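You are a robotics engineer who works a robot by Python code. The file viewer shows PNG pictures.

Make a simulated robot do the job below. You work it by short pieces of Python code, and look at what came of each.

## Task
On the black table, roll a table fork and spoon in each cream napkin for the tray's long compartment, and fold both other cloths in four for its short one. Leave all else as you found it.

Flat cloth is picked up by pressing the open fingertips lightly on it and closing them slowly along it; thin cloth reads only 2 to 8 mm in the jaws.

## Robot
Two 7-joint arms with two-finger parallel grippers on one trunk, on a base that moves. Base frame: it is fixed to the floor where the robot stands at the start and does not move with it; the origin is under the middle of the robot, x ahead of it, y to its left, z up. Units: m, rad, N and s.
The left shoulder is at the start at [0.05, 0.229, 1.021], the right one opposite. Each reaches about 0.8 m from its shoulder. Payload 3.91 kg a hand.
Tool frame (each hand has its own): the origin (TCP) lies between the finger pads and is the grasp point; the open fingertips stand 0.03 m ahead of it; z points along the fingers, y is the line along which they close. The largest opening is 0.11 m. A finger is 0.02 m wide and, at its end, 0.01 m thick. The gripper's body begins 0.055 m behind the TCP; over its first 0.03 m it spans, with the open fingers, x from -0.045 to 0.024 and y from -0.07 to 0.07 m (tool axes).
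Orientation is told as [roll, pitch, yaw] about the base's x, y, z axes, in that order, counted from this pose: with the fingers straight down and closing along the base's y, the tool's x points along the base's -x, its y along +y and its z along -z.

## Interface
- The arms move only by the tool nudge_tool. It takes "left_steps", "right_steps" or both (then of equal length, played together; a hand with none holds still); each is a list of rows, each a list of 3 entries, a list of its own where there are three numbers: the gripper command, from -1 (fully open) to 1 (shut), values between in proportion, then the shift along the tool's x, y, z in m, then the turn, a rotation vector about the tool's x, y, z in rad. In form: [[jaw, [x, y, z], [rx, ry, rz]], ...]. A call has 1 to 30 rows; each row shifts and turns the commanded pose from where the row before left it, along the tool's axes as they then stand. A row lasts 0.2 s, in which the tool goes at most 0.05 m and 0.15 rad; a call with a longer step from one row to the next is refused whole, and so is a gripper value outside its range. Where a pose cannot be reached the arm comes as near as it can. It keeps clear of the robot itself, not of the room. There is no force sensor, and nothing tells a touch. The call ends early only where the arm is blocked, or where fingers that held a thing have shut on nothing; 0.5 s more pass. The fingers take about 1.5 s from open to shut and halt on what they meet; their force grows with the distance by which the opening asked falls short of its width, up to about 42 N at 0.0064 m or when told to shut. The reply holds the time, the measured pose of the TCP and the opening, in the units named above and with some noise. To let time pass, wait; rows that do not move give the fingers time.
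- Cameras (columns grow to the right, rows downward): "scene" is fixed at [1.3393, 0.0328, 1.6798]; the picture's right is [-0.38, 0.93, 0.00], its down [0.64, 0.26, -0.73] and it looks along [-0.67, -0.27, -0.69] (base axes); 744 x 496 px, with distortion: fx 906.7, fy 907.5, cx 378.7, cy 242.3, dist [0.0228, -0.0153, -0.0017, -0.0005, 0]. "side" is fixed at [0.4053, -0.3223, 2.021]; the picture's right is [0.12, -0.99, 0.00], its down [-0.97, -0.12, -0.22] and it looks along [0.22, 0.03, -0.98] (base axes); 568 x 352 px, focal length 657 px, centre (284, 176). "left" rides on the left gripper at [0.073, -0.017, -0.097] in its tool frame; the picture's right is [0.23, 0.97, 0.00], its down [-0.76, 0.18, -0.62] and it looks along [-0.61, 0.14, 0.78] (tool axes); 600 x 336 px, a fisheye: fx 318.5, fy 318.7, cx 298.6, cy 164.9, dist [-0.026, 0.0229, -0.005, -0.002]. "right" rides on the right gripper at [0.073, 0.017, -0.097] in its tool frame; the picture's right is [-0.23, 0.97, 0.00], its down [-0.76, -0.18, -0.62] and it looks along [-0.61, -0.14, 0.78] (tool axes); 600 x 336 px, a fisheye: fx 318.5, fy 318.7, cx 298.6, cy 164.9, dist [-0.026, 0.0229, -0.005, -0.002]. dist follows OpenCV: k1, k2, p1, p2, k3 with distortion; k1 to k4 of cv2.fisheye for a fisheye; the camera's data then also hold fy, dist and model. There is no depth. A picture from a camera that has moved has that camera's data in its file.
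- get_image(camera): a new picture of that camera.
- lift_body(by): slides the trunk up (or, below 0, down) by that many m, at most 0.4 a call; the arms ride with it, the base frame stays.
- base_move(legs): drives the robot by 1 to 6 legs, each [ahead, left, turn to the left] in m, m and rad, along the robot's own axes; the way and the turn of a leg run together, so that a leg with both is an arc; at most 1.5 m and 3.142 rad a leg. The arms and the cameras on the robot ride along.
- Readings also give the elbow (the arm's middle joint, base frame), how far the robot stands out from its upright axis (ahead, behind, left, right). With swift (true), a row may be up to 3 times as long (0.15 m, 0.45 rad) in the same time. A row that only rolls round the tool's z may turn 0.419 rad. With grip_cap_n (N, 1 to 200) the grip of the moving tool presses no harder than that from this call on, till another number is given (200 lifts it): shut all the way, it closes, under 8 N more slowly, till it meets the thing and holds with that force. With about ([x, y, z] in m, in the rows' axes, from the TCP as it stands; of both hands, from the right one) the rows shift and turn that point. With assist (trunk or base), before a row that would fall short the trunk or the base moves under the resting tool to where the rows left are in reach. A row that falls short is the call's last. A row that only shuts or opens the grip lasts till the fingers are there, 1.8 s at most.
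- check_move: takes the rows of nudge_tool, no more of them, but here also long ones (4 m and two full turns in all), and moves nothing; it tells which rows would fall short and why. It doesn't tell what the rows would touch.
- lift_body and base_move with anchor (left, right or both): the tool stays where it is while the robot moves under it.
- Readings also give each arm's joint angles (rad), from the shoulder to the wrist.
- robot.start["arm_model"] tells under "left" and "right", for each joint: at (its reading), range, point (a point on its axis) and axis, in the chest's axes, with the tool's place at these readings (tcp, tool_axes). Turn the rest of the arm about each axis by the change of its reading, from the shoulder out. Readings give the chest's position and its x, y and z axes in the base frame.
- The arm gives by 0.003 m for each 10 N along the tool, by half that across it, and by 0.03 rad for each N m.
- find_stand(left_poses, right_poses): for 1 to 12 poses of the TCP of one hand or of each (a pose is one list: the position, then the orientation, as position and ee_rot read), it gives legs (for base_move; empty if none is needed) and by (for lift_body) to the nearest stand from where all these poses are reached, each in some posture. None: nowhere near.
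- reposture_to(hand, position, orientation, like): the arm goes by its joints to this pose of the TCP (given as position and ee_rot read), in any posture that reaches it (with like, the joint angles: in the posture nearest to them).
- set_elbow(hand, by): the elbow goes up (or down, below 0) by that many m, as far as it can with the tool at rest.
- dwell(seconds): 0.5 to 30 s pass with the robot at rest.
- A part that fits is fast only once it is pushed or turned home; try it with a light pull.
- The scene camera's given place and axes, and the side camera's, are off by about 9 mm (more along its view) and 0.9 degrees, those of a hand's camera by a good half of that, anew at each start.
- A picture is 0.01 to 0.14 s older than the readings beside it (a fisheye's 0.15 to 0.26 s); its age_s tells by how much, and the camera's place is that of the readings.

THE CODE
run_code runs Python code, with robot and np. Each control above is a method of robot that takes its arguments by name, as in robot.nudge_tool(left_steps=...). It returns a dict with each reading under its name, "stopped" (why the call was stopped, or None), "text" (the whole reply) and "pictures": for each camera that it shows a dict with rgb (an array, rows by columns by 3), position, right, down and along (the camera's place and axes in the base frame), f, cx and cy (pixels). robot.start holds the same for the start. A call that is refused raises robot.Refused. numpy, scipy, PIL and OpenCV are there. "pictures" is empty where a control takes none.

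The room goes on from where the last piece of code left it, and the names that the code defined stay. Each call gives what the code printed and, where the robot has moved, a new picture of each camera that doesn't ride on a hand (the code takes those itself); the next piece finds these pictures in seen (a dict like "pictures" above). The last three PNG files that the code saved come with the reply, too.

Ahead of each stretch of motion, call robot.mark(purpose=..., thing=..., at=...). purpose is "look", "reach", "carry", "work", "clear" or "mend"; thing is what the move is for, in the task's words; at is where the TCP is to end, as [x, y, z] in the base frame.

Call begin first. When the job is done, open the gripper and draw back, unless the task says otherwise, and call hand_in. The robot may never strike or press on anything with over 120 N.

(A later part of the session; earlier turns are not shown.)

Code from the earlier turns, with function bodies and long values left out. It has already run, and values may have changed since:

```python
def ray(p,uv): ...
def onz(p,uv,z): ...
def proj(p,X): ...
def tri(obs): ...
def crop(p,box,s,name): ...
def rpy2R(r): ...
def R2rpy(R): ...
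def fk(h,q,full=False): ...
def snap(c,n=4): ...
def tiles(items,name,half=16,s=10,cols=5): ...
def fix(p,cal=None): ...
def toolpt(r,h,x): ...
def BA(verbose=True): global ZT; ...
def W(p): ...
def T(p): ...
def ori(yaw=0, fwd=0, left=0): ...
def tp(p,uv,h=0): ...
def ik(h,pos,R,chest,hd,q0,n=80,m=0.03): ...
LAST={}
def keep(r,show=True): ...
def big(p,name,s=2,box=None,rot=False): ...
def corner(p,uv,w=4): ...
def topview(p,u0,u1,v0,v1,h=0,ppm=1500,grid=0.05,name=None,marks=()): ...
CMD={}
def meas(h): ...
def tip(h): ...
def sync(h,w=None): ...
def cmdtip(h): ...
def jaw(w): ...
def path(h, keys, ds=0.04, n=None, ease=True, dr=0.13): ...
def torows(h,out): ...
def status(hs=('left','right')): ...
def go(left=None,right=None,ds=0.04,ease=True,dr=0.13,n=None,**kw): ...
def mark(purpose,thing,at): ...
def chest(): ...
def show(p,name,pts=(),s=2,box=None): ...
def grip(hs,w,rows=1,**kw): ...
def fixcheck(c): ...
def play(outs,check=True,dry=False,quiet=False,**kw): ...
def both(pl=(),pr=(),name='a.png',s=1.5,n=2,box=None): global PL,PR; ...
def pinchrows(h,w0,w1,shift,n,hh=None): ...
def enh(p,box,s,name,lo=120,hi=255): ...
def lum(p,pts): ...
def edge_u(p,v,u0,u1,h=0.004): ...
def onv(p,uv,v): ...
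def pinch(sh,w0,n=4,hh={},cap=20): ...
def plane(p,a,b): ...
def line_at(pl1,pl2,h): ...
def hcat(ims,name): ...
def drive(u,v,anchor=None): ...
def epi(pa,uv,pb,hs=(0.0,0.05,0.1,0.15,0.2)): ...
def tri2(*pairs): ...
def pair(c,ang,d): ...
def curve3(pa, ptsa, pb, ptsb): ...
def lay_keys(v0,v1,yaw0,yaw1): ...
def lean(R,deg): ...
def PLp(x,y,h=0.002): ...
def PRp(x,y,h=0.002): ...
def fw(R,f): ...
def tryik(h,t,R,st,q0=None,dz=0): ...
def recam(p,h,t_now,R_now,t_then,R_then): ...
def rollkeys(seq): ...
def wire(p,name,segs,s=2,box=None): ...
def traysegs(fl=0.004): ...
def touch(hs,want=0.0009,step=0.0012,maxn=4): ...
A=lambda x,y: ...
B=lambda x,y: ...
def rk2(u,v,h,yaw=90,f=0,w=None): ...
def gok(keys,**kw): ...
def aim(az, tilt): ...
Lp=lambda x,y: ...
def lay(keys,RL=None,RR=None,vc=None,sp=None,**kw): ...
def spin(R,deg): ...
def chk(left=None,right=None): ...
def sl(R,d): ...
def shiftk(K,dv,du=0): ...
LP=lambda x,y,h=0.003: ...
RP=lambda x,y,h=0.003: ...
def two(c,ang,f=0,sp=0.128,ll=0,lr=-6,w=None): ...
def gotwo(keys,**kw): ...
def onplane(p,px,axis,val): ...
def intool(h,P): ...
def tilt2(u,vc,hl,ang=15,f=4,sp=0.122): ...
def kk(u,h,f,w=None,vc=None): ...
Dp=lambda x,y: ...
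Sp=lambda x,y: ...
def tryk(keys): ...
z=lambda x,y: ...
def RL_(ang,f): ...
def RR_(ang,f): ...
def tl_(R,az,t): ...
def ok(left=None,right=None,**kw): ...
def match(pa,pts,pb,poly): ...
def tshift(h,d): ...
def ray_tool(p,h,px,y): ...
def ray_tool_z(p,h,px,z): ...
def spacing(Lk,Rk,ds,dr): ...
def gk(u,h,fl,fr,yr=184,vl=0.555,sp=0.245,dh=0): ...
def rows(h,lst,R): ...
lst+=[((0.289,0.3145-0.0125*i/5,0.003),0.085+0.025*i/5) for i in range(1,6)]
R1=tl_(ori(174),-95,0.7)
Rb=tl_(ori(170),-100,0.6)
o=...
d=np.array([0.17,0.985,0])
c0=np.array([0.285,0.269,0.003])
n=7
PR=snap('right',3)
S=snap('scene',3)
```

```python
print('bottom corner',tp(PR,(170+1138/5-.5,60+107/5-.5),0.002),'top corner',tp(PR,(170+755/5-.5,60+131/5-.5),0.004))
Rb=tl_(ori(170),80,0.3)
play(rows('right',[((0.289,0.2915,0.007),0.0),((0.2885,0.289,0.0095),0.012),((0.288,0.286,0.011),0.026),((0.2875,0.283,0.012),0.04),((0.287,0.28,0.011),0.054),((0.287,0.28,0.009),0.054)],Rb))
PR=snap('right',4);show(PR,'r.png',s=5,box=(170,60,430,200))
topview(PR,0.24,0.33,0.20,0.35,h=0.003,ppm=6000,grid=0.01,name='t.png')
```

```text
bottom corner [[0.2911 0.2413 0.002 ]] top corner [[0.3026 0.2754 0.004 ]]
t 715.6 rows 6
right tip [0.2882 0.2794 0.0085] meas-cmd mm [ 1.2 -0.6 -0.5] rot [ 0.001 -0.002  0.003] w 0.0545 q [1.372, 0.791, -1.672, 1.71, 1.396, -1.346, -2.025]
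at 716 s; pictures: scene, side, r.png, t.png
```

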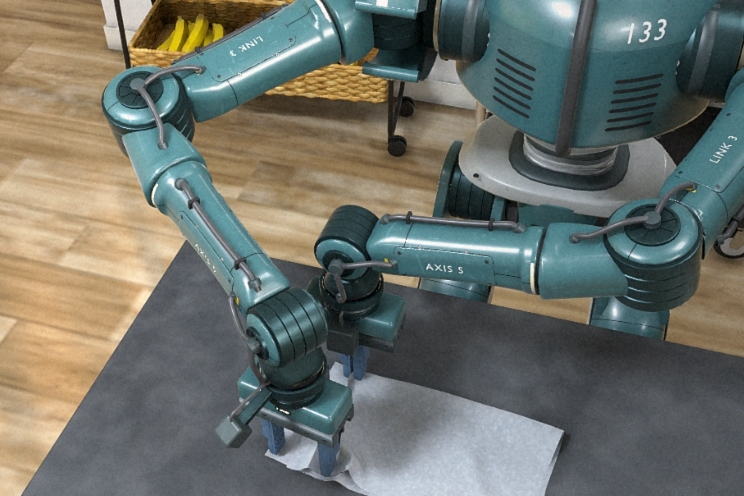

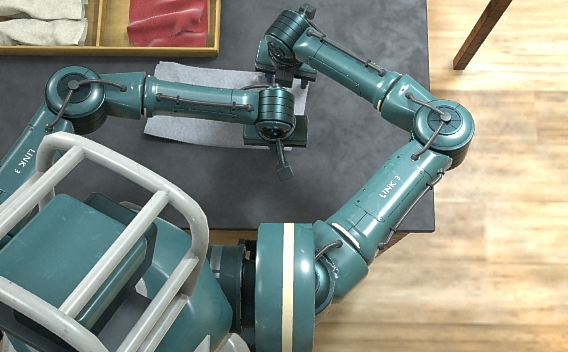

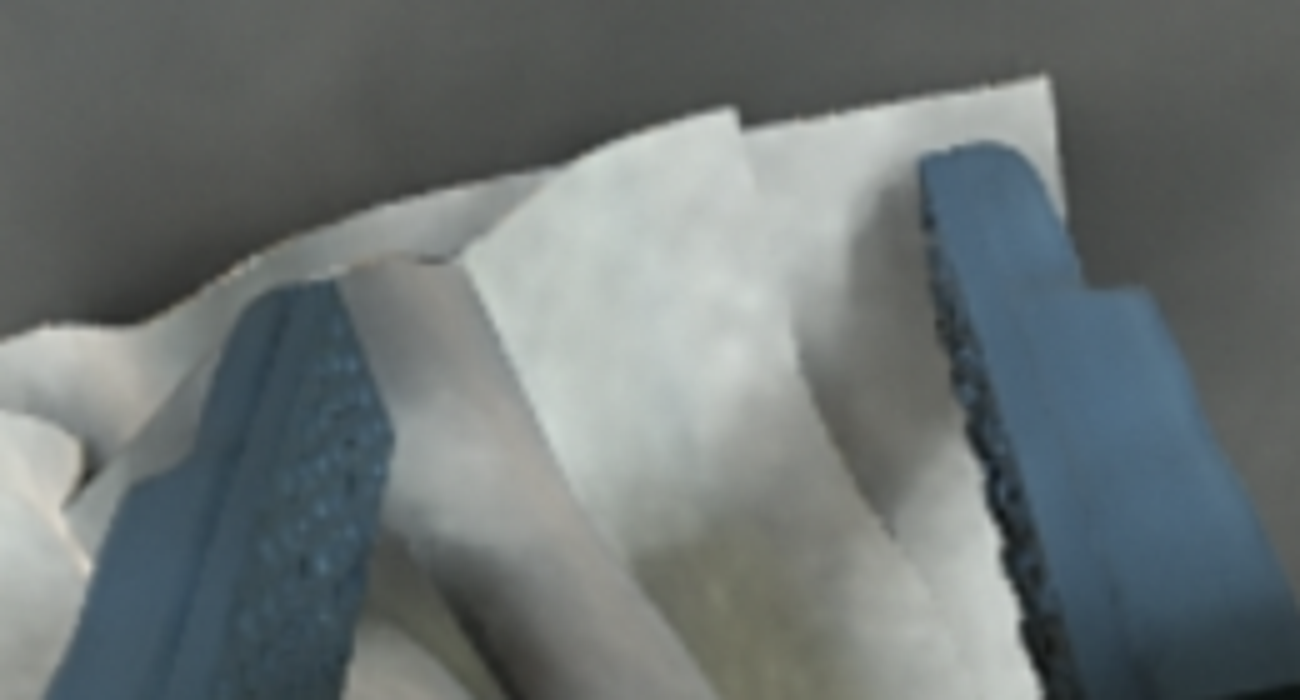

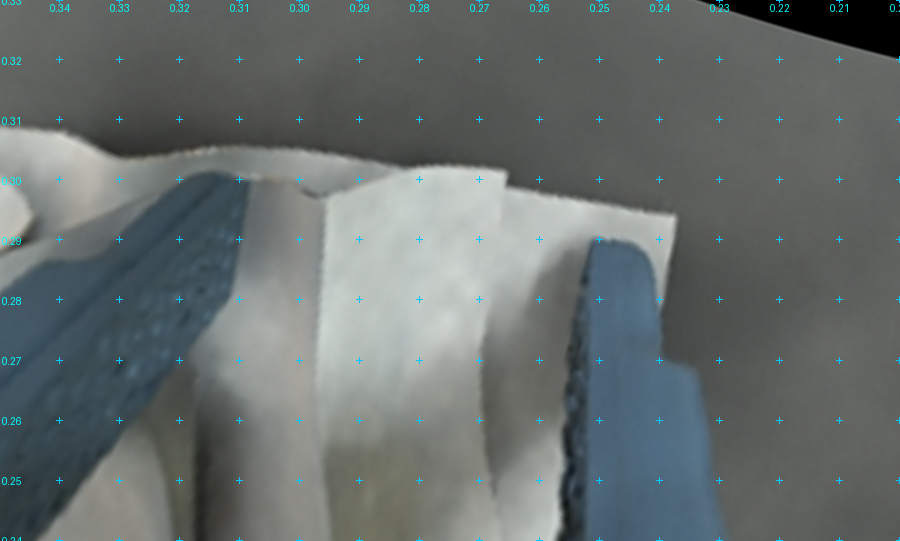

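```python
play(rows('right',[((0.287,0.2815,0.006),0.054),((0.287,0.2815,0.0025),0.054)],Rb))
print(meas('right')[1].round(4)[:,1], CMD['right'][1].round(4)[:,1])
```

```text
t 716.3 rows 2
right tip [0.2884 0.2804 0.0048] meas-cmd mm [ 1.4 -1.1  2.3] rot [ 0.001 -0.004  0.001] w 0.0545 q [1.365, 0.785, -1.674, 1.705, 1.389, -1.339, -2.023]
[-0.0645 -0.9979 -0.007 ] [-0.066  -0.9978 -0.0052]
at 716 s; pictures: scene, side
```

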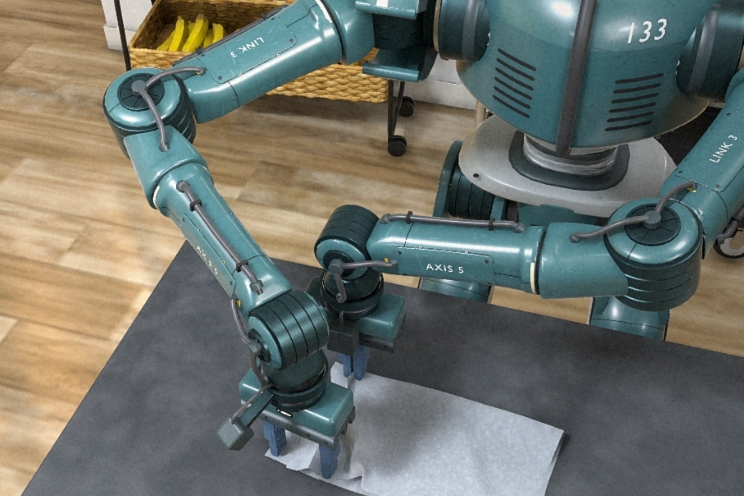

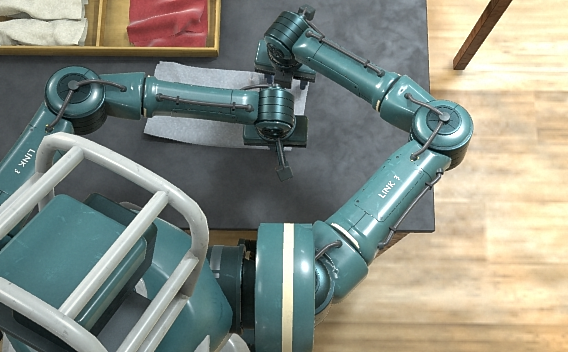

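```python
d=np.array([0.17,0.985,0]);c0=np.array([0.287,0.2815,0.0025])
play(rows('right',[(tuple(c0+d*0.016*i/7),0.054*(1-i/7)) for i in range(1,4)],Rb))
PR=snap('right',2);show(PR,'r.png',s=5,box=(170,60,430,200))
```

```text
t 717.2 rows 3
right tip [0.2899 0.2874 0.0051] meas-cmd mm [ 1.8 -0.9  2.6] rot [ 0.002 -0.     0.001] w 0.03 q [1.363, 0.763, -1.67, 1.695, 1.391, -1.344, -2.014]
at 717 s; pictures: scene, side, r.png
```

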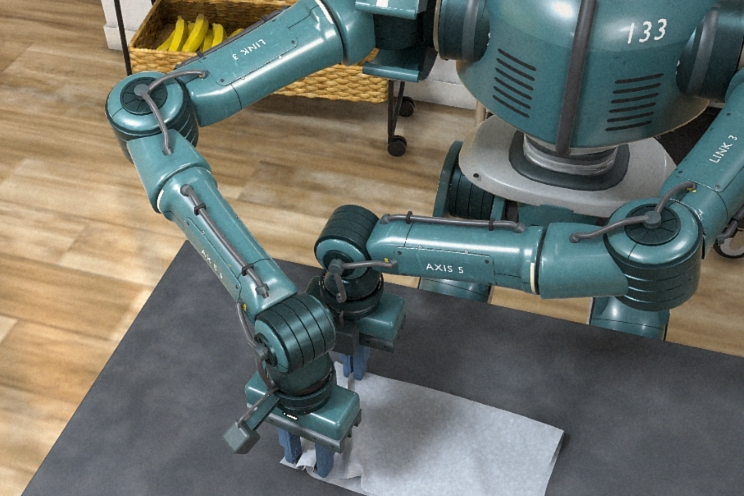

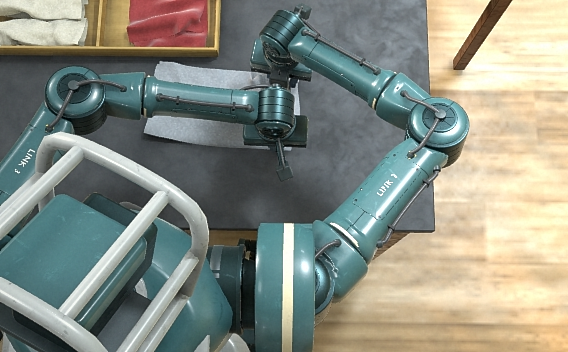

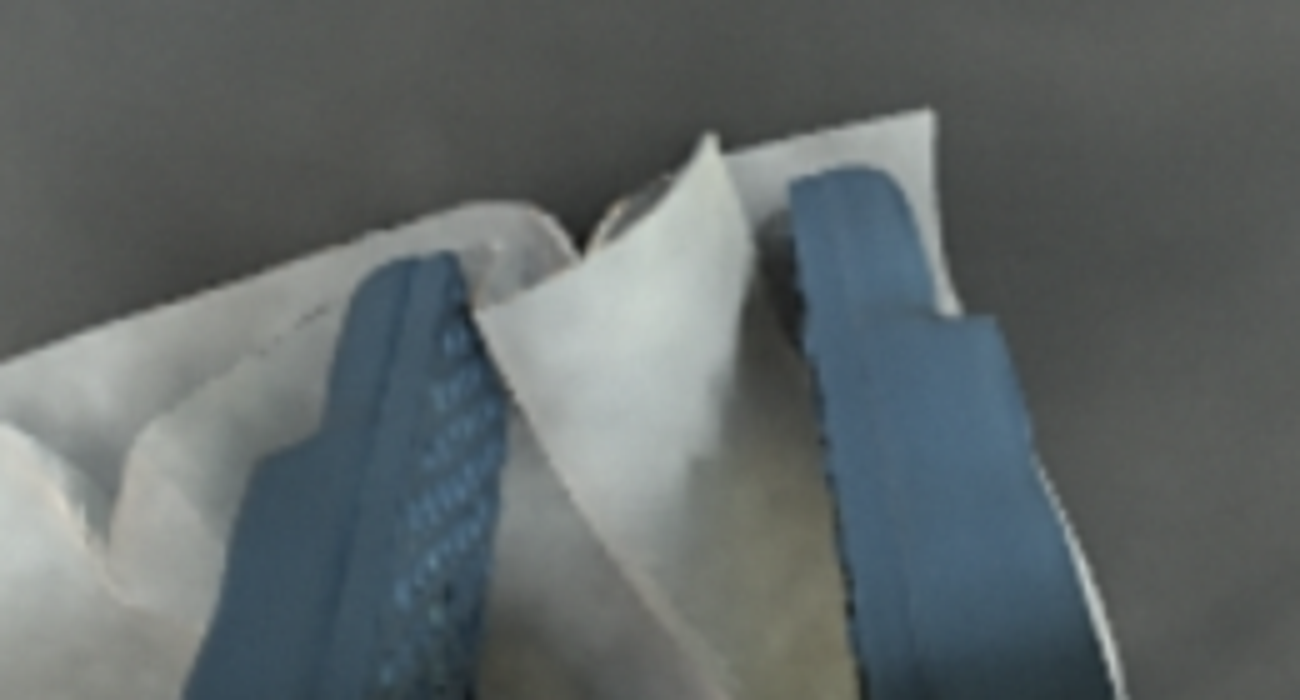

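```python
R4=tl_(ori(170),80,2.5)
o=rows('right',[((0.2885,0.288,0.012),0.03),((0.288,0.286,0.026),0.04),((0.288,0.289,0.038),0.054),((0.289,0.295,0.04),0.068),((0.29,0.301,0.039),0.082)],Rb)['right']+rows('right',[((0.2905,0.3045,0.034),0.094),((0.2905,0.3045,0.022),0.094),((0.2905,0.3045,0.014),0.094)],R4)['right']
play({'right':o})
PR=snap('right',4);S=snap('scene',3);show(PR,'r.png',s=3.5,box=(110,50,480,220));show(S,'s.png',s=6,box=(240,390,410,496))
topview(PR,0.24,0.33,0.20,0.39,h=0.003,ppm=6000,grid=0.01,name='t.png')
```

```text
t 719.4 rows 8
right tip [0.2912 0.3043 0.0135] meas-cmd mm [ 0.7 -0.2 -0.5] rot [ 0.001 -0.     0.003] w 0.0944 q [1.37, 0.749, -1.656, 1.702, 1.412, -1.33, -1.998]
at 719 s; pictures: scene, side, r.png, s.png, t.png
```

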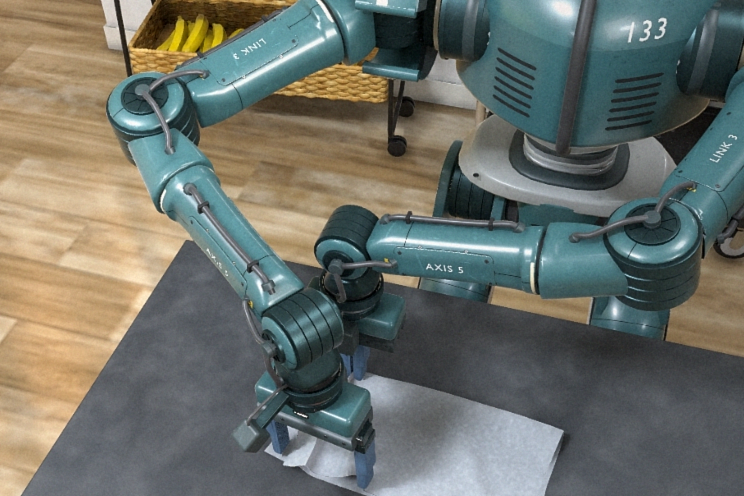

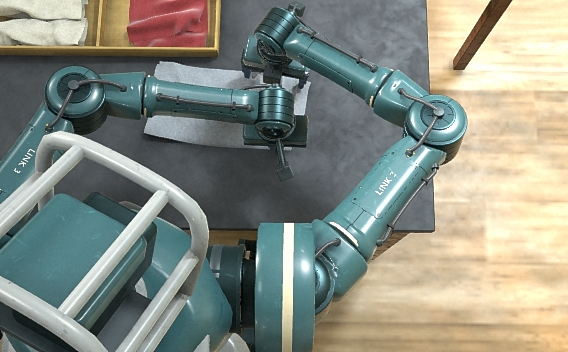

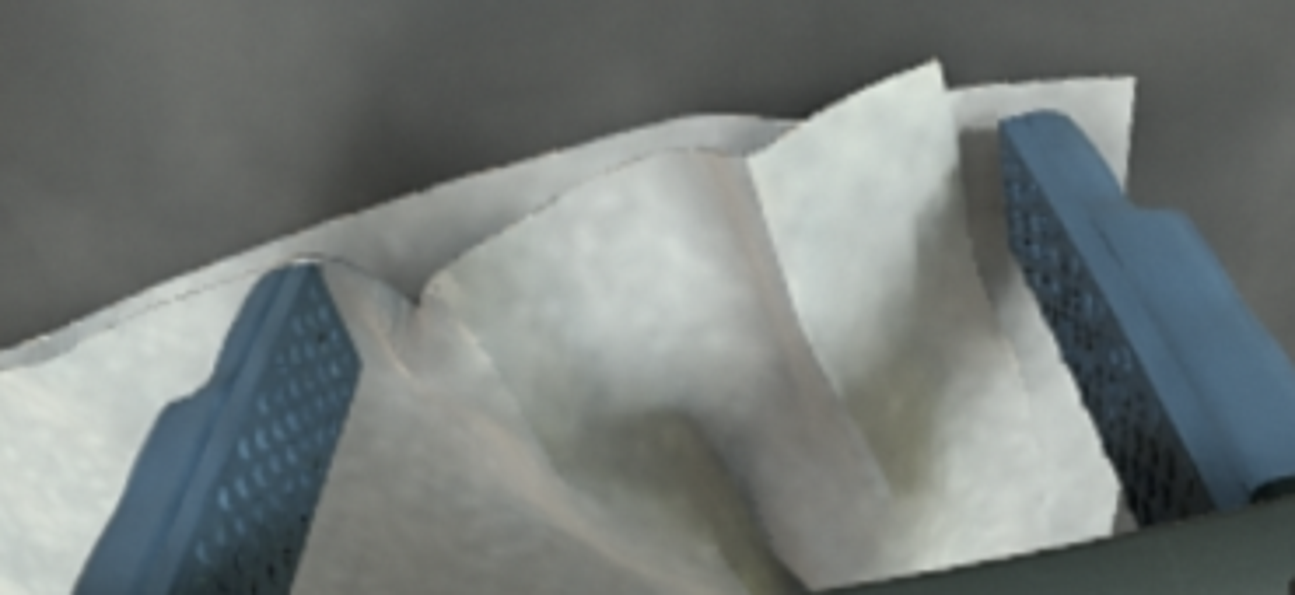

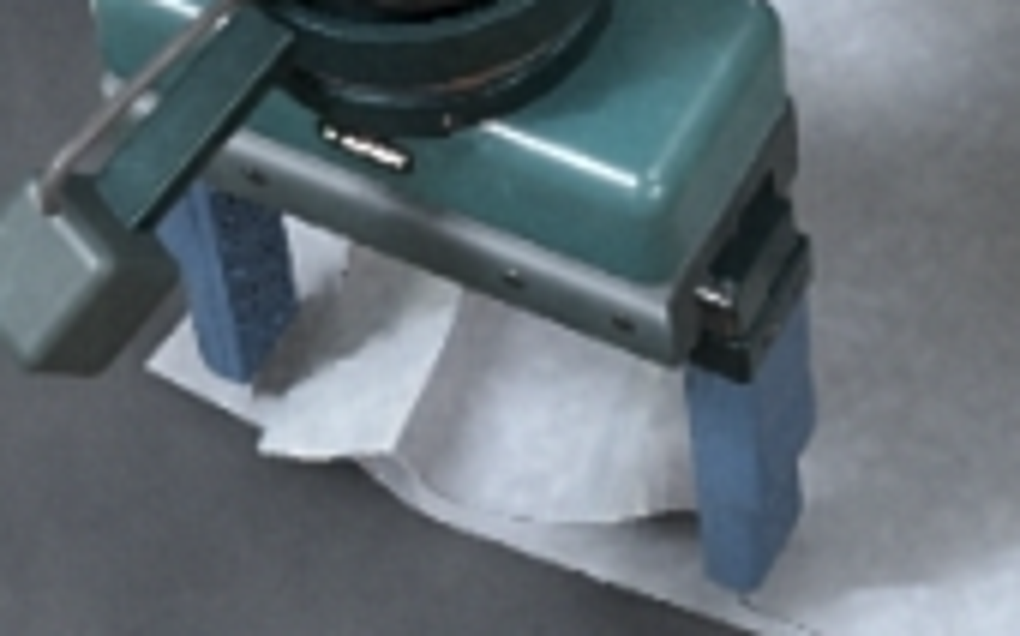

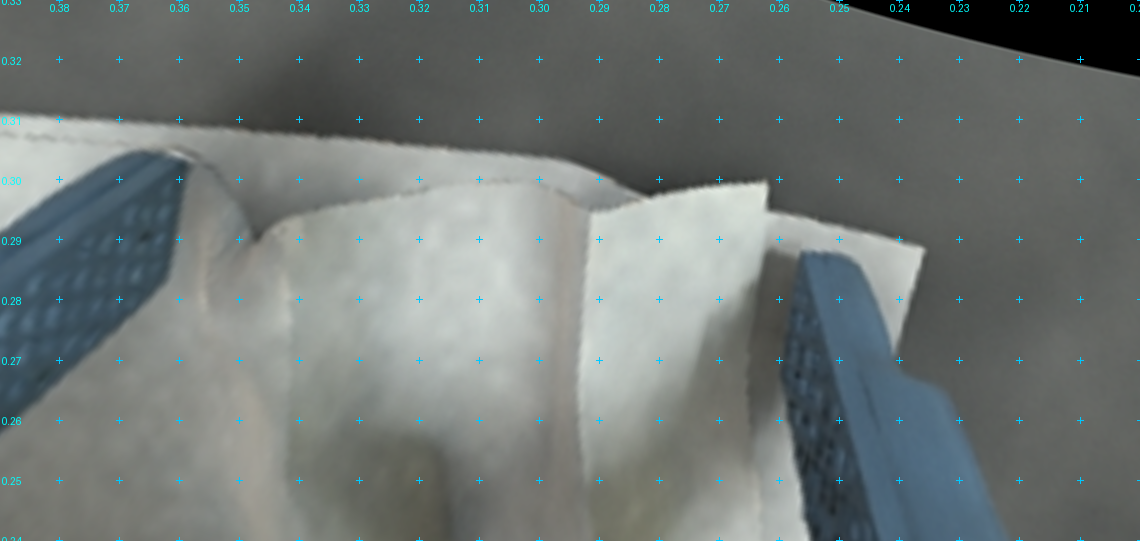

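```python
d=np.array([0.17,0.985,0]);of=np.array([0.2905,0.3005,0])-d*0.047
def row(w,hout,tilt,extra=0):
    R=tl_(ori(170),80,tilt);t=of+d*(w/2+extra);t[2]=hout+(w/2+0.003)*np.sin(np.radians(tilt))
    return (W(t)-0.03*R[:,2],R,w)
o=[row(0.094,0.007,2.5),row(0.094,0.0035,2.5),row(0.084,0.0035,2.8),row(0.074,0.0035,3.1),row(0.064,0.0035,3.3),row(0.055,0.0035,3.3),row(0.055,0.003,1.6),row(0.055,0.0024,0.3),row(0.0545,0.0022,0.3)]
o+=[row(0.055*(1-i/7),0.0022,0.3,0.044*i/7) for i in range(1,8)]
play({'right':o[:8]})
PR=snap('right',2);show(PR,'r0.png',s=5,box=(170,60,430,200))
assert abs(LAST['right_grip_width']-0.055)<0.004
play({'right':o[9:]})
PR=snap('right',3);S=snap('scene',3);show(PR,'r.png',s=5,box=(170,60,430,200));show(S,'s.png',s=6,box=(240,340,410,496))
```

```text
t 721.3 rows 8
right tip [0.2889 0.2811 0.0053] meas-cmd mm [ 1.7 -0.2  2.8] rot [ 0.003 -0.005  0.004] w 0.0548 q [1.358, 0.784, -1.669, 1.703, 1.386, -1.339, -2.026]
t 723.0 rows 7
right tip [0.2918 0.297  0.0059] meas-cmd mm [ 1.8 -0.6  3.7] rot [-0.001 -0.006  0.001] w 0.0083 q [1.358, 0.737, -1.663, 1.686, 1.381, -1.349, -1.993]
at 723 s; pictures: scene, side, r0.png, r.png, s.png
```

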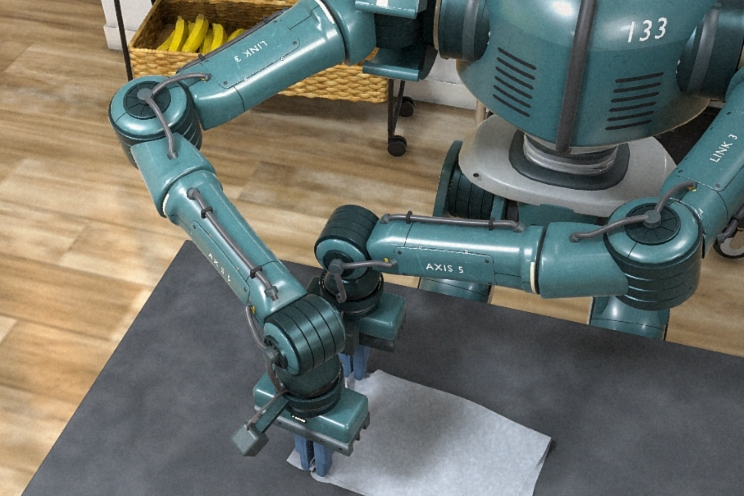

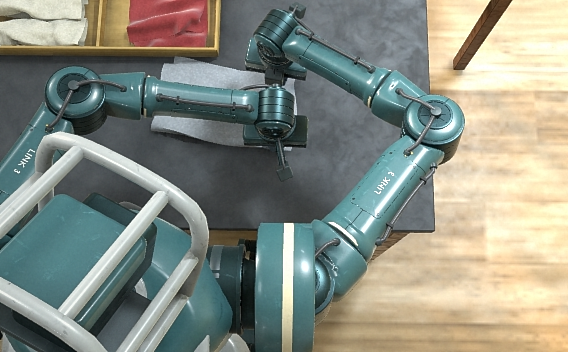

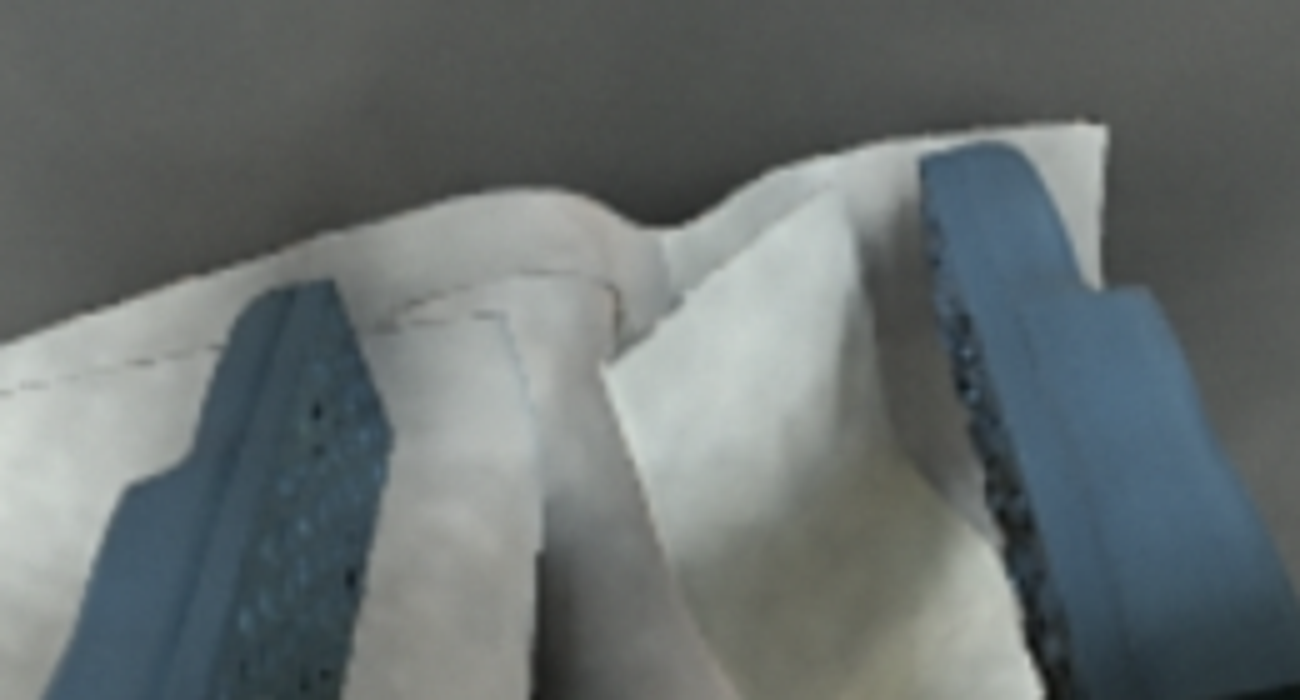

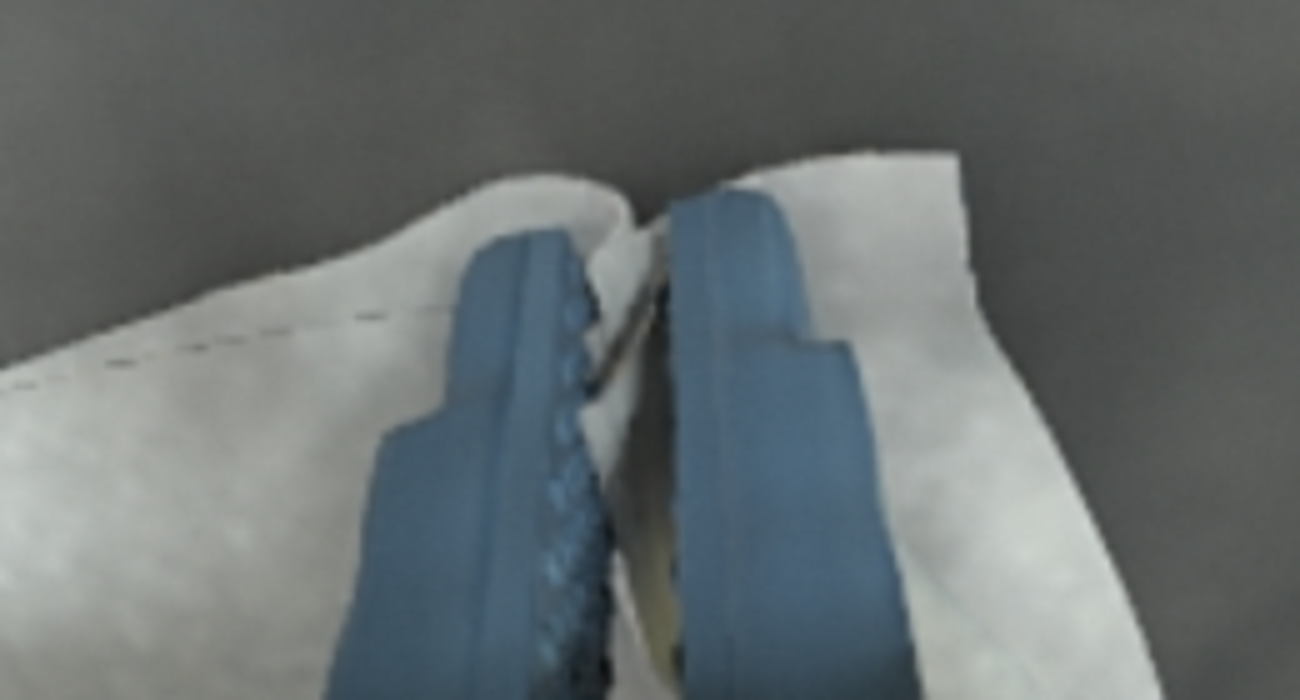

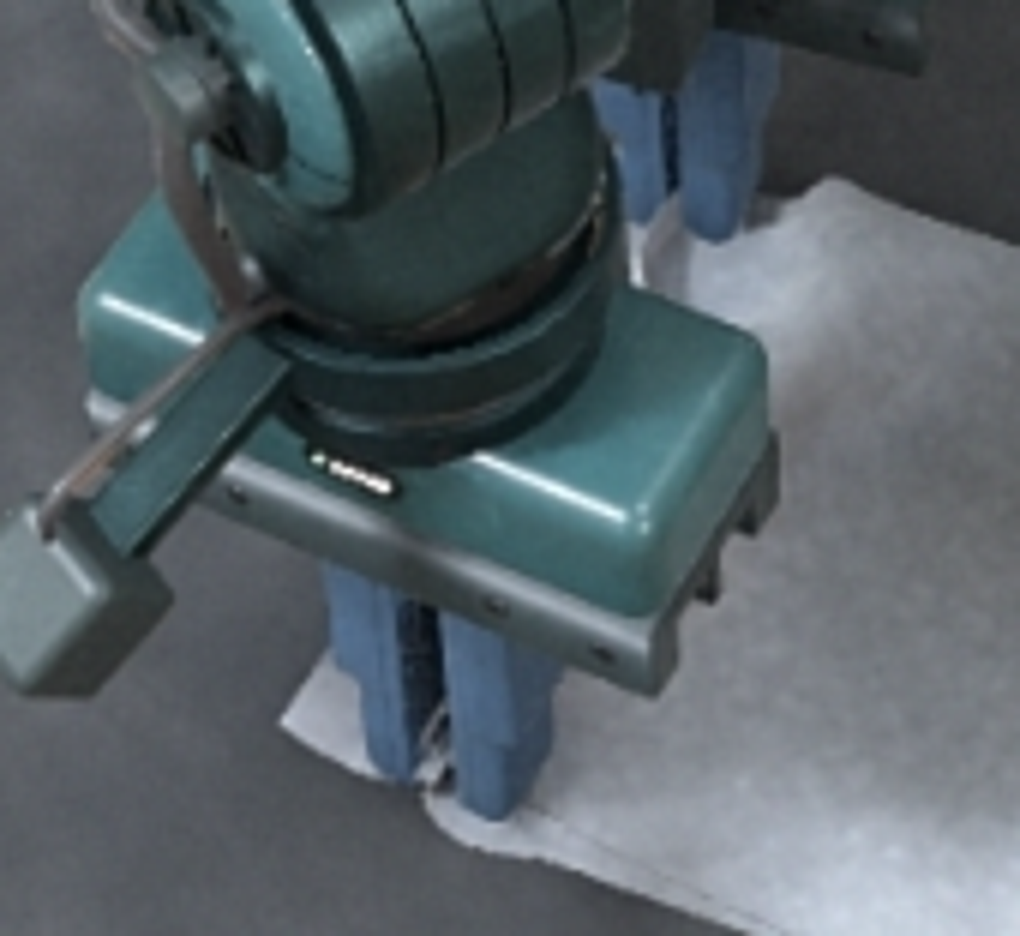

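```python
def pr(c,ang,f,sp,dh,yo=0):
    (pl,Rl,_),(p_r,Rr,_)=two(c,ang,f,sp,-2,-2)
    Rr=fw(lean(ori(ang+yo),-2),f)
    return (tuple(np.array(pl)+[0,0,dh]),Rl,None),(tuple(np.array(p_r)-[0,0,dh]),Rr,None)
KK=[pr((0.225,0.305,0.04),179,0,0.13,0.0,-8),pr((0.235,0.375,0.155),162,0,0.128,0.008,-6),pr((0.265,0.455,0.26),130,8,0.125,0.015,-3),pr((0.325,0.512,0.29),101,14,0.124,0.016),pr((0.37,0.531,0.288),90,16,0.124,0.016)]
Lk=[k[0] for k in KK];Rk=[k[1] for k in KK]
print(ok(left=Lk,right=Rk,ds=0.028,dr=0.11));print(spacing(Lk,Rk,0.028,0.11))
keep(robot.dwell(seconds=0.5),False);status()
both(name='b.png',n=2)
```

```text
21 every row is in reach 
[0.13  0.13  0.13  0.13  0.129 0.129 0.129 0.128 0.128 0.127 0.126 0.126 0.127 0.127 0.127 0.127 0.128 0.128 0.128 0.128 0.128]
left tip [0.1595 0.2966 0.0048] meas-cmd mm [-1.5  0.1  1.3] rot [-0.003  0.     0.001] w 0.0017 q [1.363, -0.349, -1.775, 1.225, 1.429, -1.379, 1.578]
right tip [0.2919 0.2971 0.0059] meas-cmd mm [ 1.9 -0.4  3.7] rot [-0.    -0.005  0.001] w 0.0083 q [1.358, 0.737, -1.663, 1.686, 1.381, -1.351, -1.995]
at 724 s; pictures: scene, side, b.png
```

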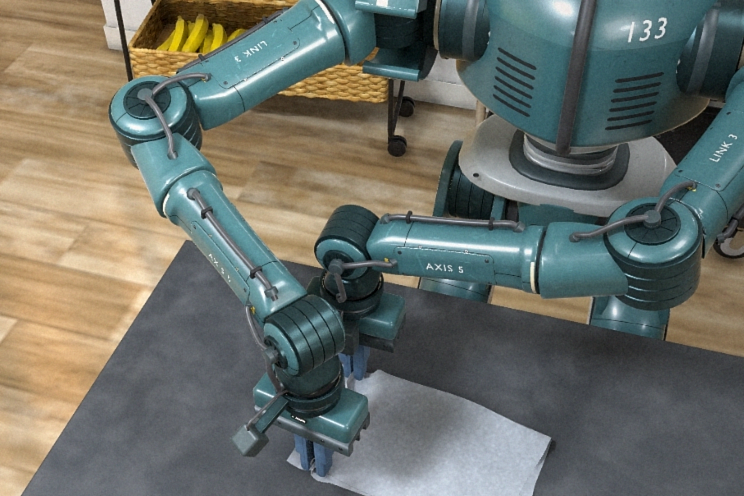

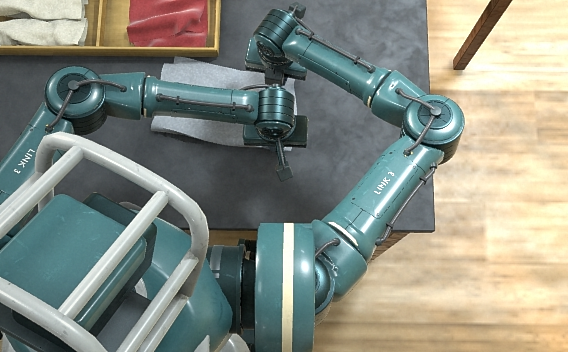

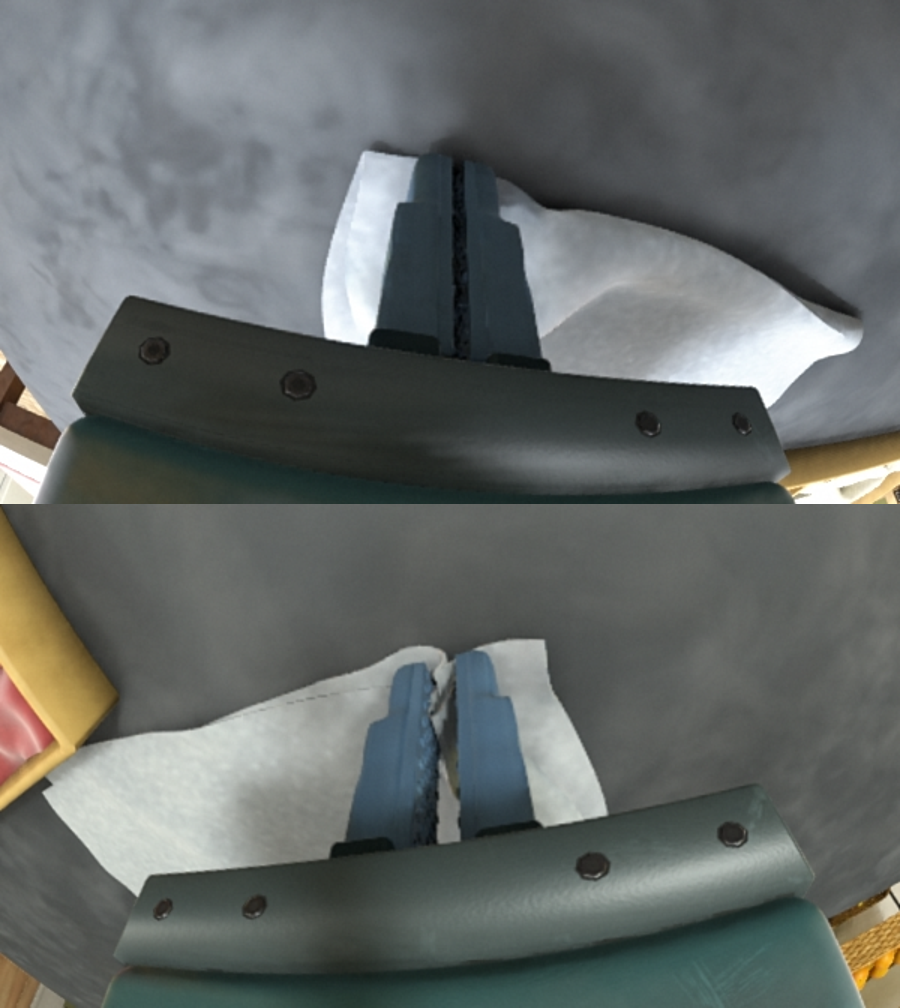

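```python
mark('carry','grey cloth',(0.37,0.531,0.288))
go(left=Lk,right=Rk,ds=0.028,dr=0.11)
keep(robot.dwell(seconds=0.6),False);status()
both(name='b.png',n=1);D=snap('side',2);S=snap('scene',2)
show(D,'d.png',s=6,box=(90,0,240,70))
```

```text
t 728.2 rows 21
left tip [0.3695 0.5933 0.3041] meas-cmd mm [-0.5  0.3  0.1] rot [0.002 0.002 0.001] w 0.0017 q [1.826, 0.464, -1.396, 1.463, 1.552, -1.705, -0.572]
right tip [0.3709 0.4692 0.2714] meas-cmd mm [ 0.9  0.2 -0.6] rot [ 0.002 -0.007 -0.001] w 0.0026 q [1.827, 0.248, -1.497, 1.365, 1.545, -1.595, -0.456]
left tip [0.3693 0.593  0.3045] meas-cmd mm [-0.7 -0.   0.5] rot [0.001 0.003 0.002] w 0.0017 q [1.826, 0.464, -1.396, 1.463, 1.552, -1.705, -0.571]
right tip [0.3706 0.4689 0.2715] meas-cmd mm [ 0.6 -0.1 -0.5] rot [ 0.002 -0.007 -0.001] w 0.0026 q [1.827, 0.25, -1.497, 1.365, 1.545, -1.595, -0.457]
at 729 s; pictures: scene, side, b.png, d.png
```

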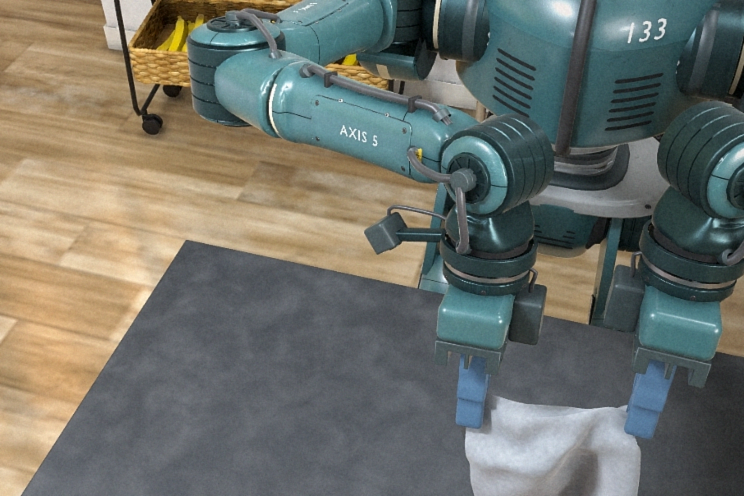

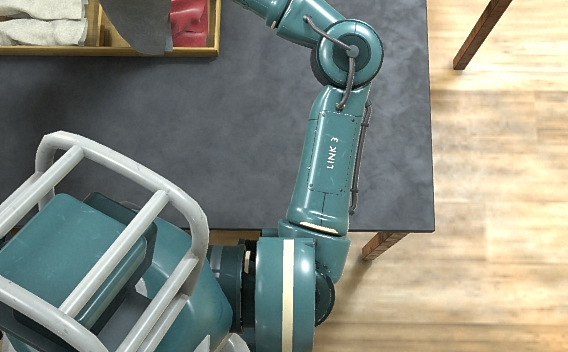

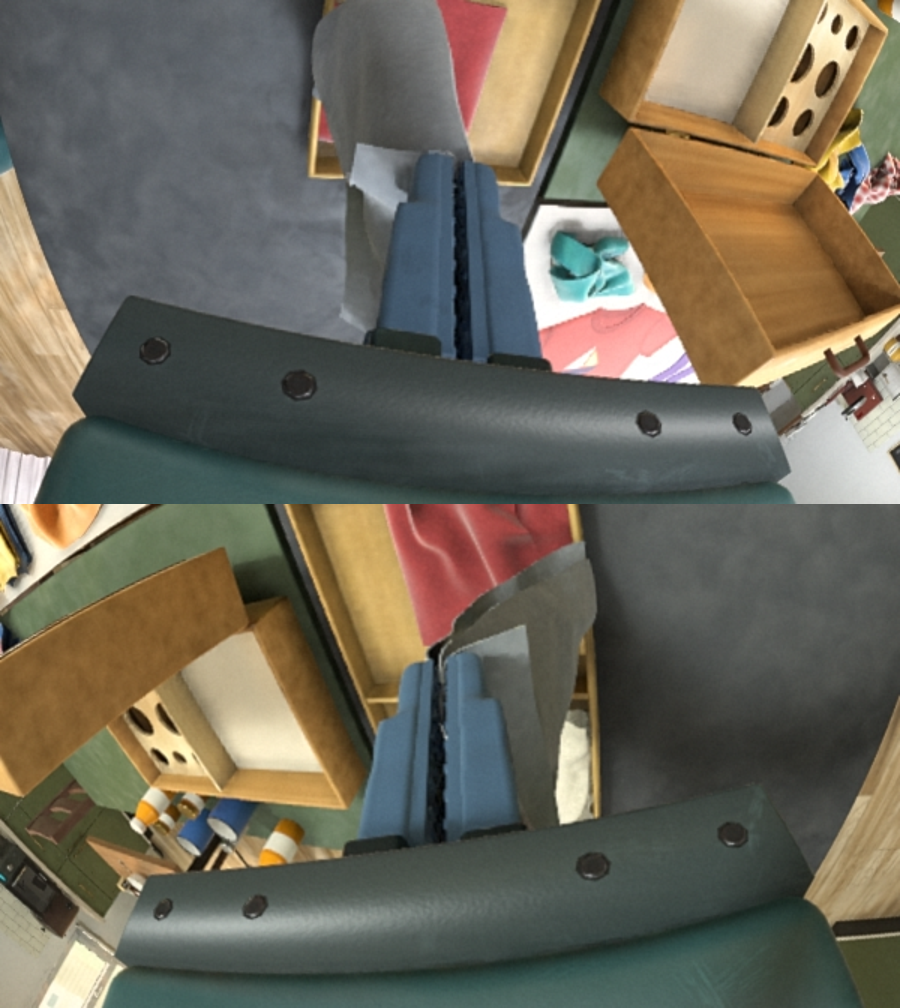

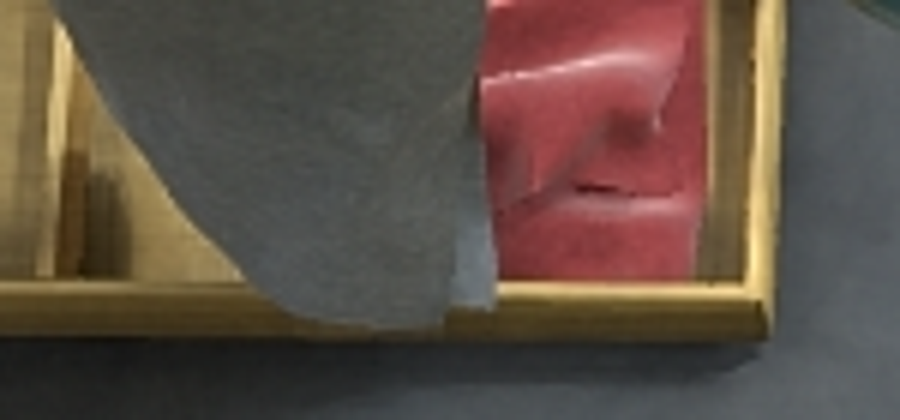

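```python
PR=snap('right',3);PL=snap('left',3);D=snap('side',3)
show(PR,'r.png',s=5,box=(260,0,440,230));show(PL,'l.png',s=5,box=(180,0,360,230))
print('T',tri2((D,(172.3,51)),(PR,(583/1.5,(543-504)/1.5))))
print('B',tri2((D,(163.7,53.7)),(PR,(588/1.5,(561-504)/1.5))))
for px in [(150,54),(138,51),(128,43),(115,27),(100,5)]: print(px,[tp(D,px,h)[0].round(3) for h in (0.06,0.09)])
```

```text
T (array([0.3394, 0.5024, 0.0322]), [0.0024, 0.0024])
B (array([0.3375, 0.5205, 0.0236]), [0.0025, 0.0025])
(150, 54) [array([0.32 , 0.536, 0.06 ]), array([0.307, 0.53 , 0.09 ])]
(138, 51) [array([0.326, 0.559, 0.06 ]), array([0.313, 0.552, 0.09 ])]
(128, 43) [array([0.342, 0.579, 0.06 ]), array([0.329, 0.571, 0.09 ])]
(115, 27) [array([0.374, 0.606, 0.06 ]), array([0.36 , 0.597, 0.09 ])]
(100, 5) [array([0.419, 0.638, 0.06 ]), array([0.404, 0.629, 0.09 ])]
at 729 s; pictures: r.png, l.png
```

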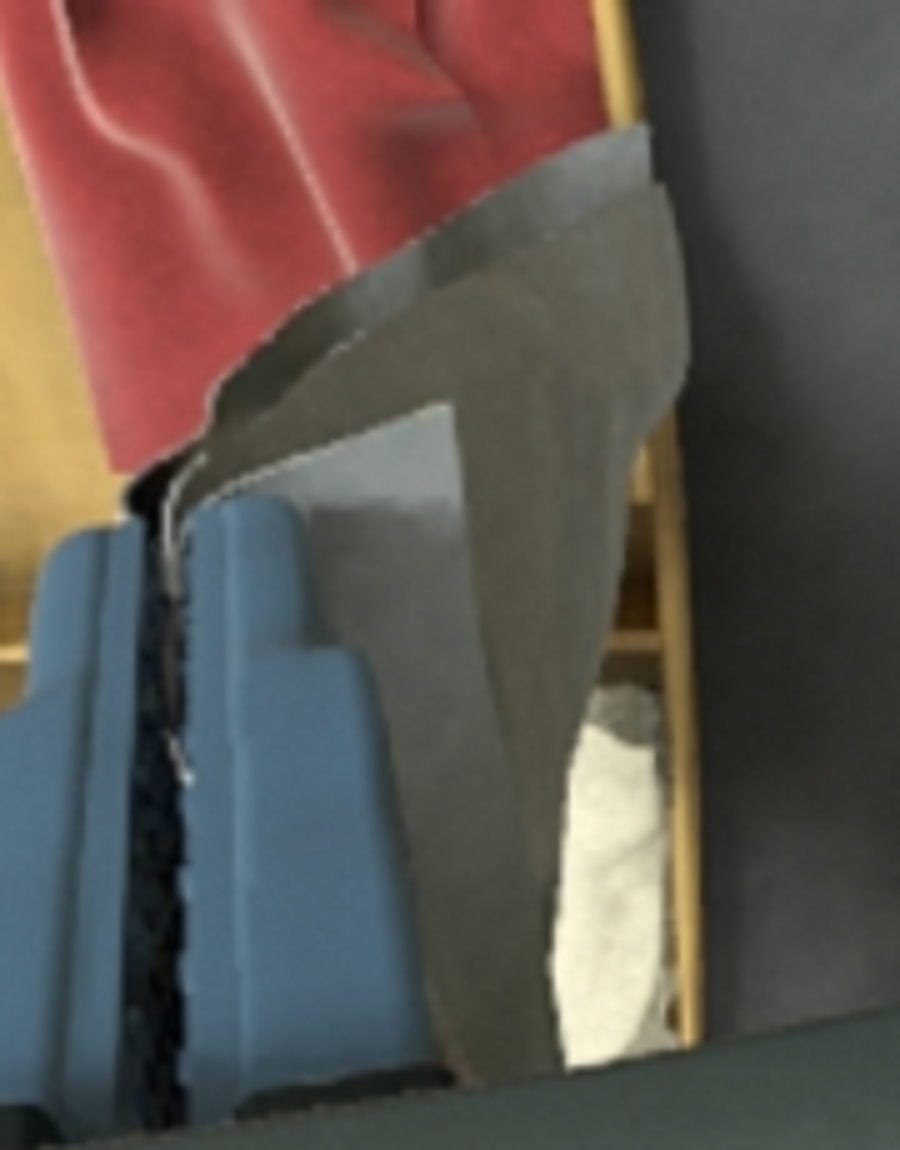

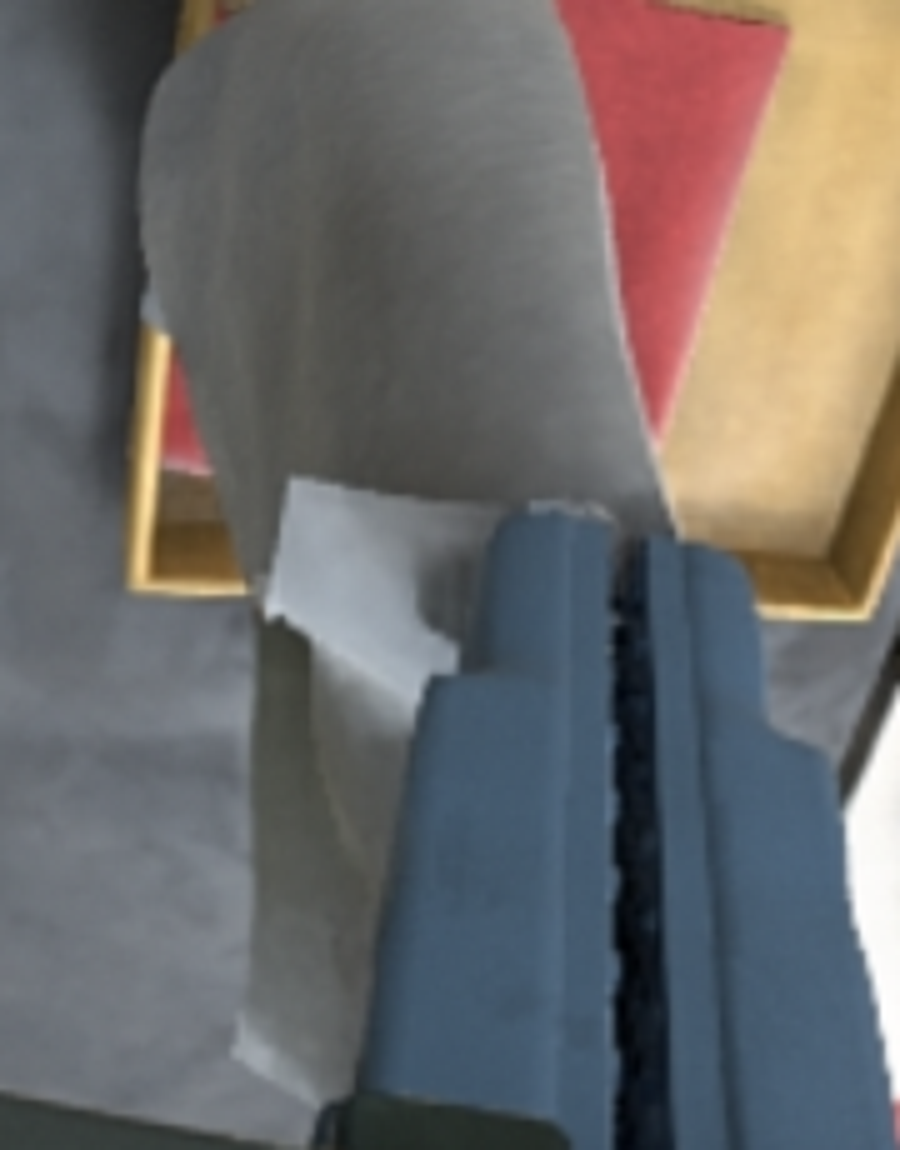

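```python
VT=0.531
(pl,Rl,_),(p_r,Rr,_)=pr((0.385,VT,0.305),90,17,0.126,0.0)
go(left=[(pl,Rl,None)],right=[(p_r,Rr,None)],n=5)
keep(robot.dwell(seconds=0.8),False)
PR=snap('right',2);PL=snap('left',2);D=snap('side',2)
show(PR,'r.png',s=5,box=(260,0,440,230));show(PL,'l.png',s=5,box=(180,0,360,230));show(D,'d.png',s=6,box=(90,0,240,70))
```

```text
t 730.6 rows 5
left tip [0.3843 0.594  0.3056] meas-cmd mm [-0.7  0.   0.6] rot [-0.004  0.002 -0.005] w 0.0017 q [1.838, 0.45, -1.419, 1.408, 1.545, -1.674, -0.616]
right tip [0.3862 0.4675 0.3047] meas-cmd mm [ 1.2 -0.5 -0.3] rot [-0.003  0.002  0.002] w 0.0026 q [1.873, 0.204, -1.471, 1.236, 1.56, -1.641, -0.543]
at 732 s; pictures: scene, side, r.png, l.png, d.png
```

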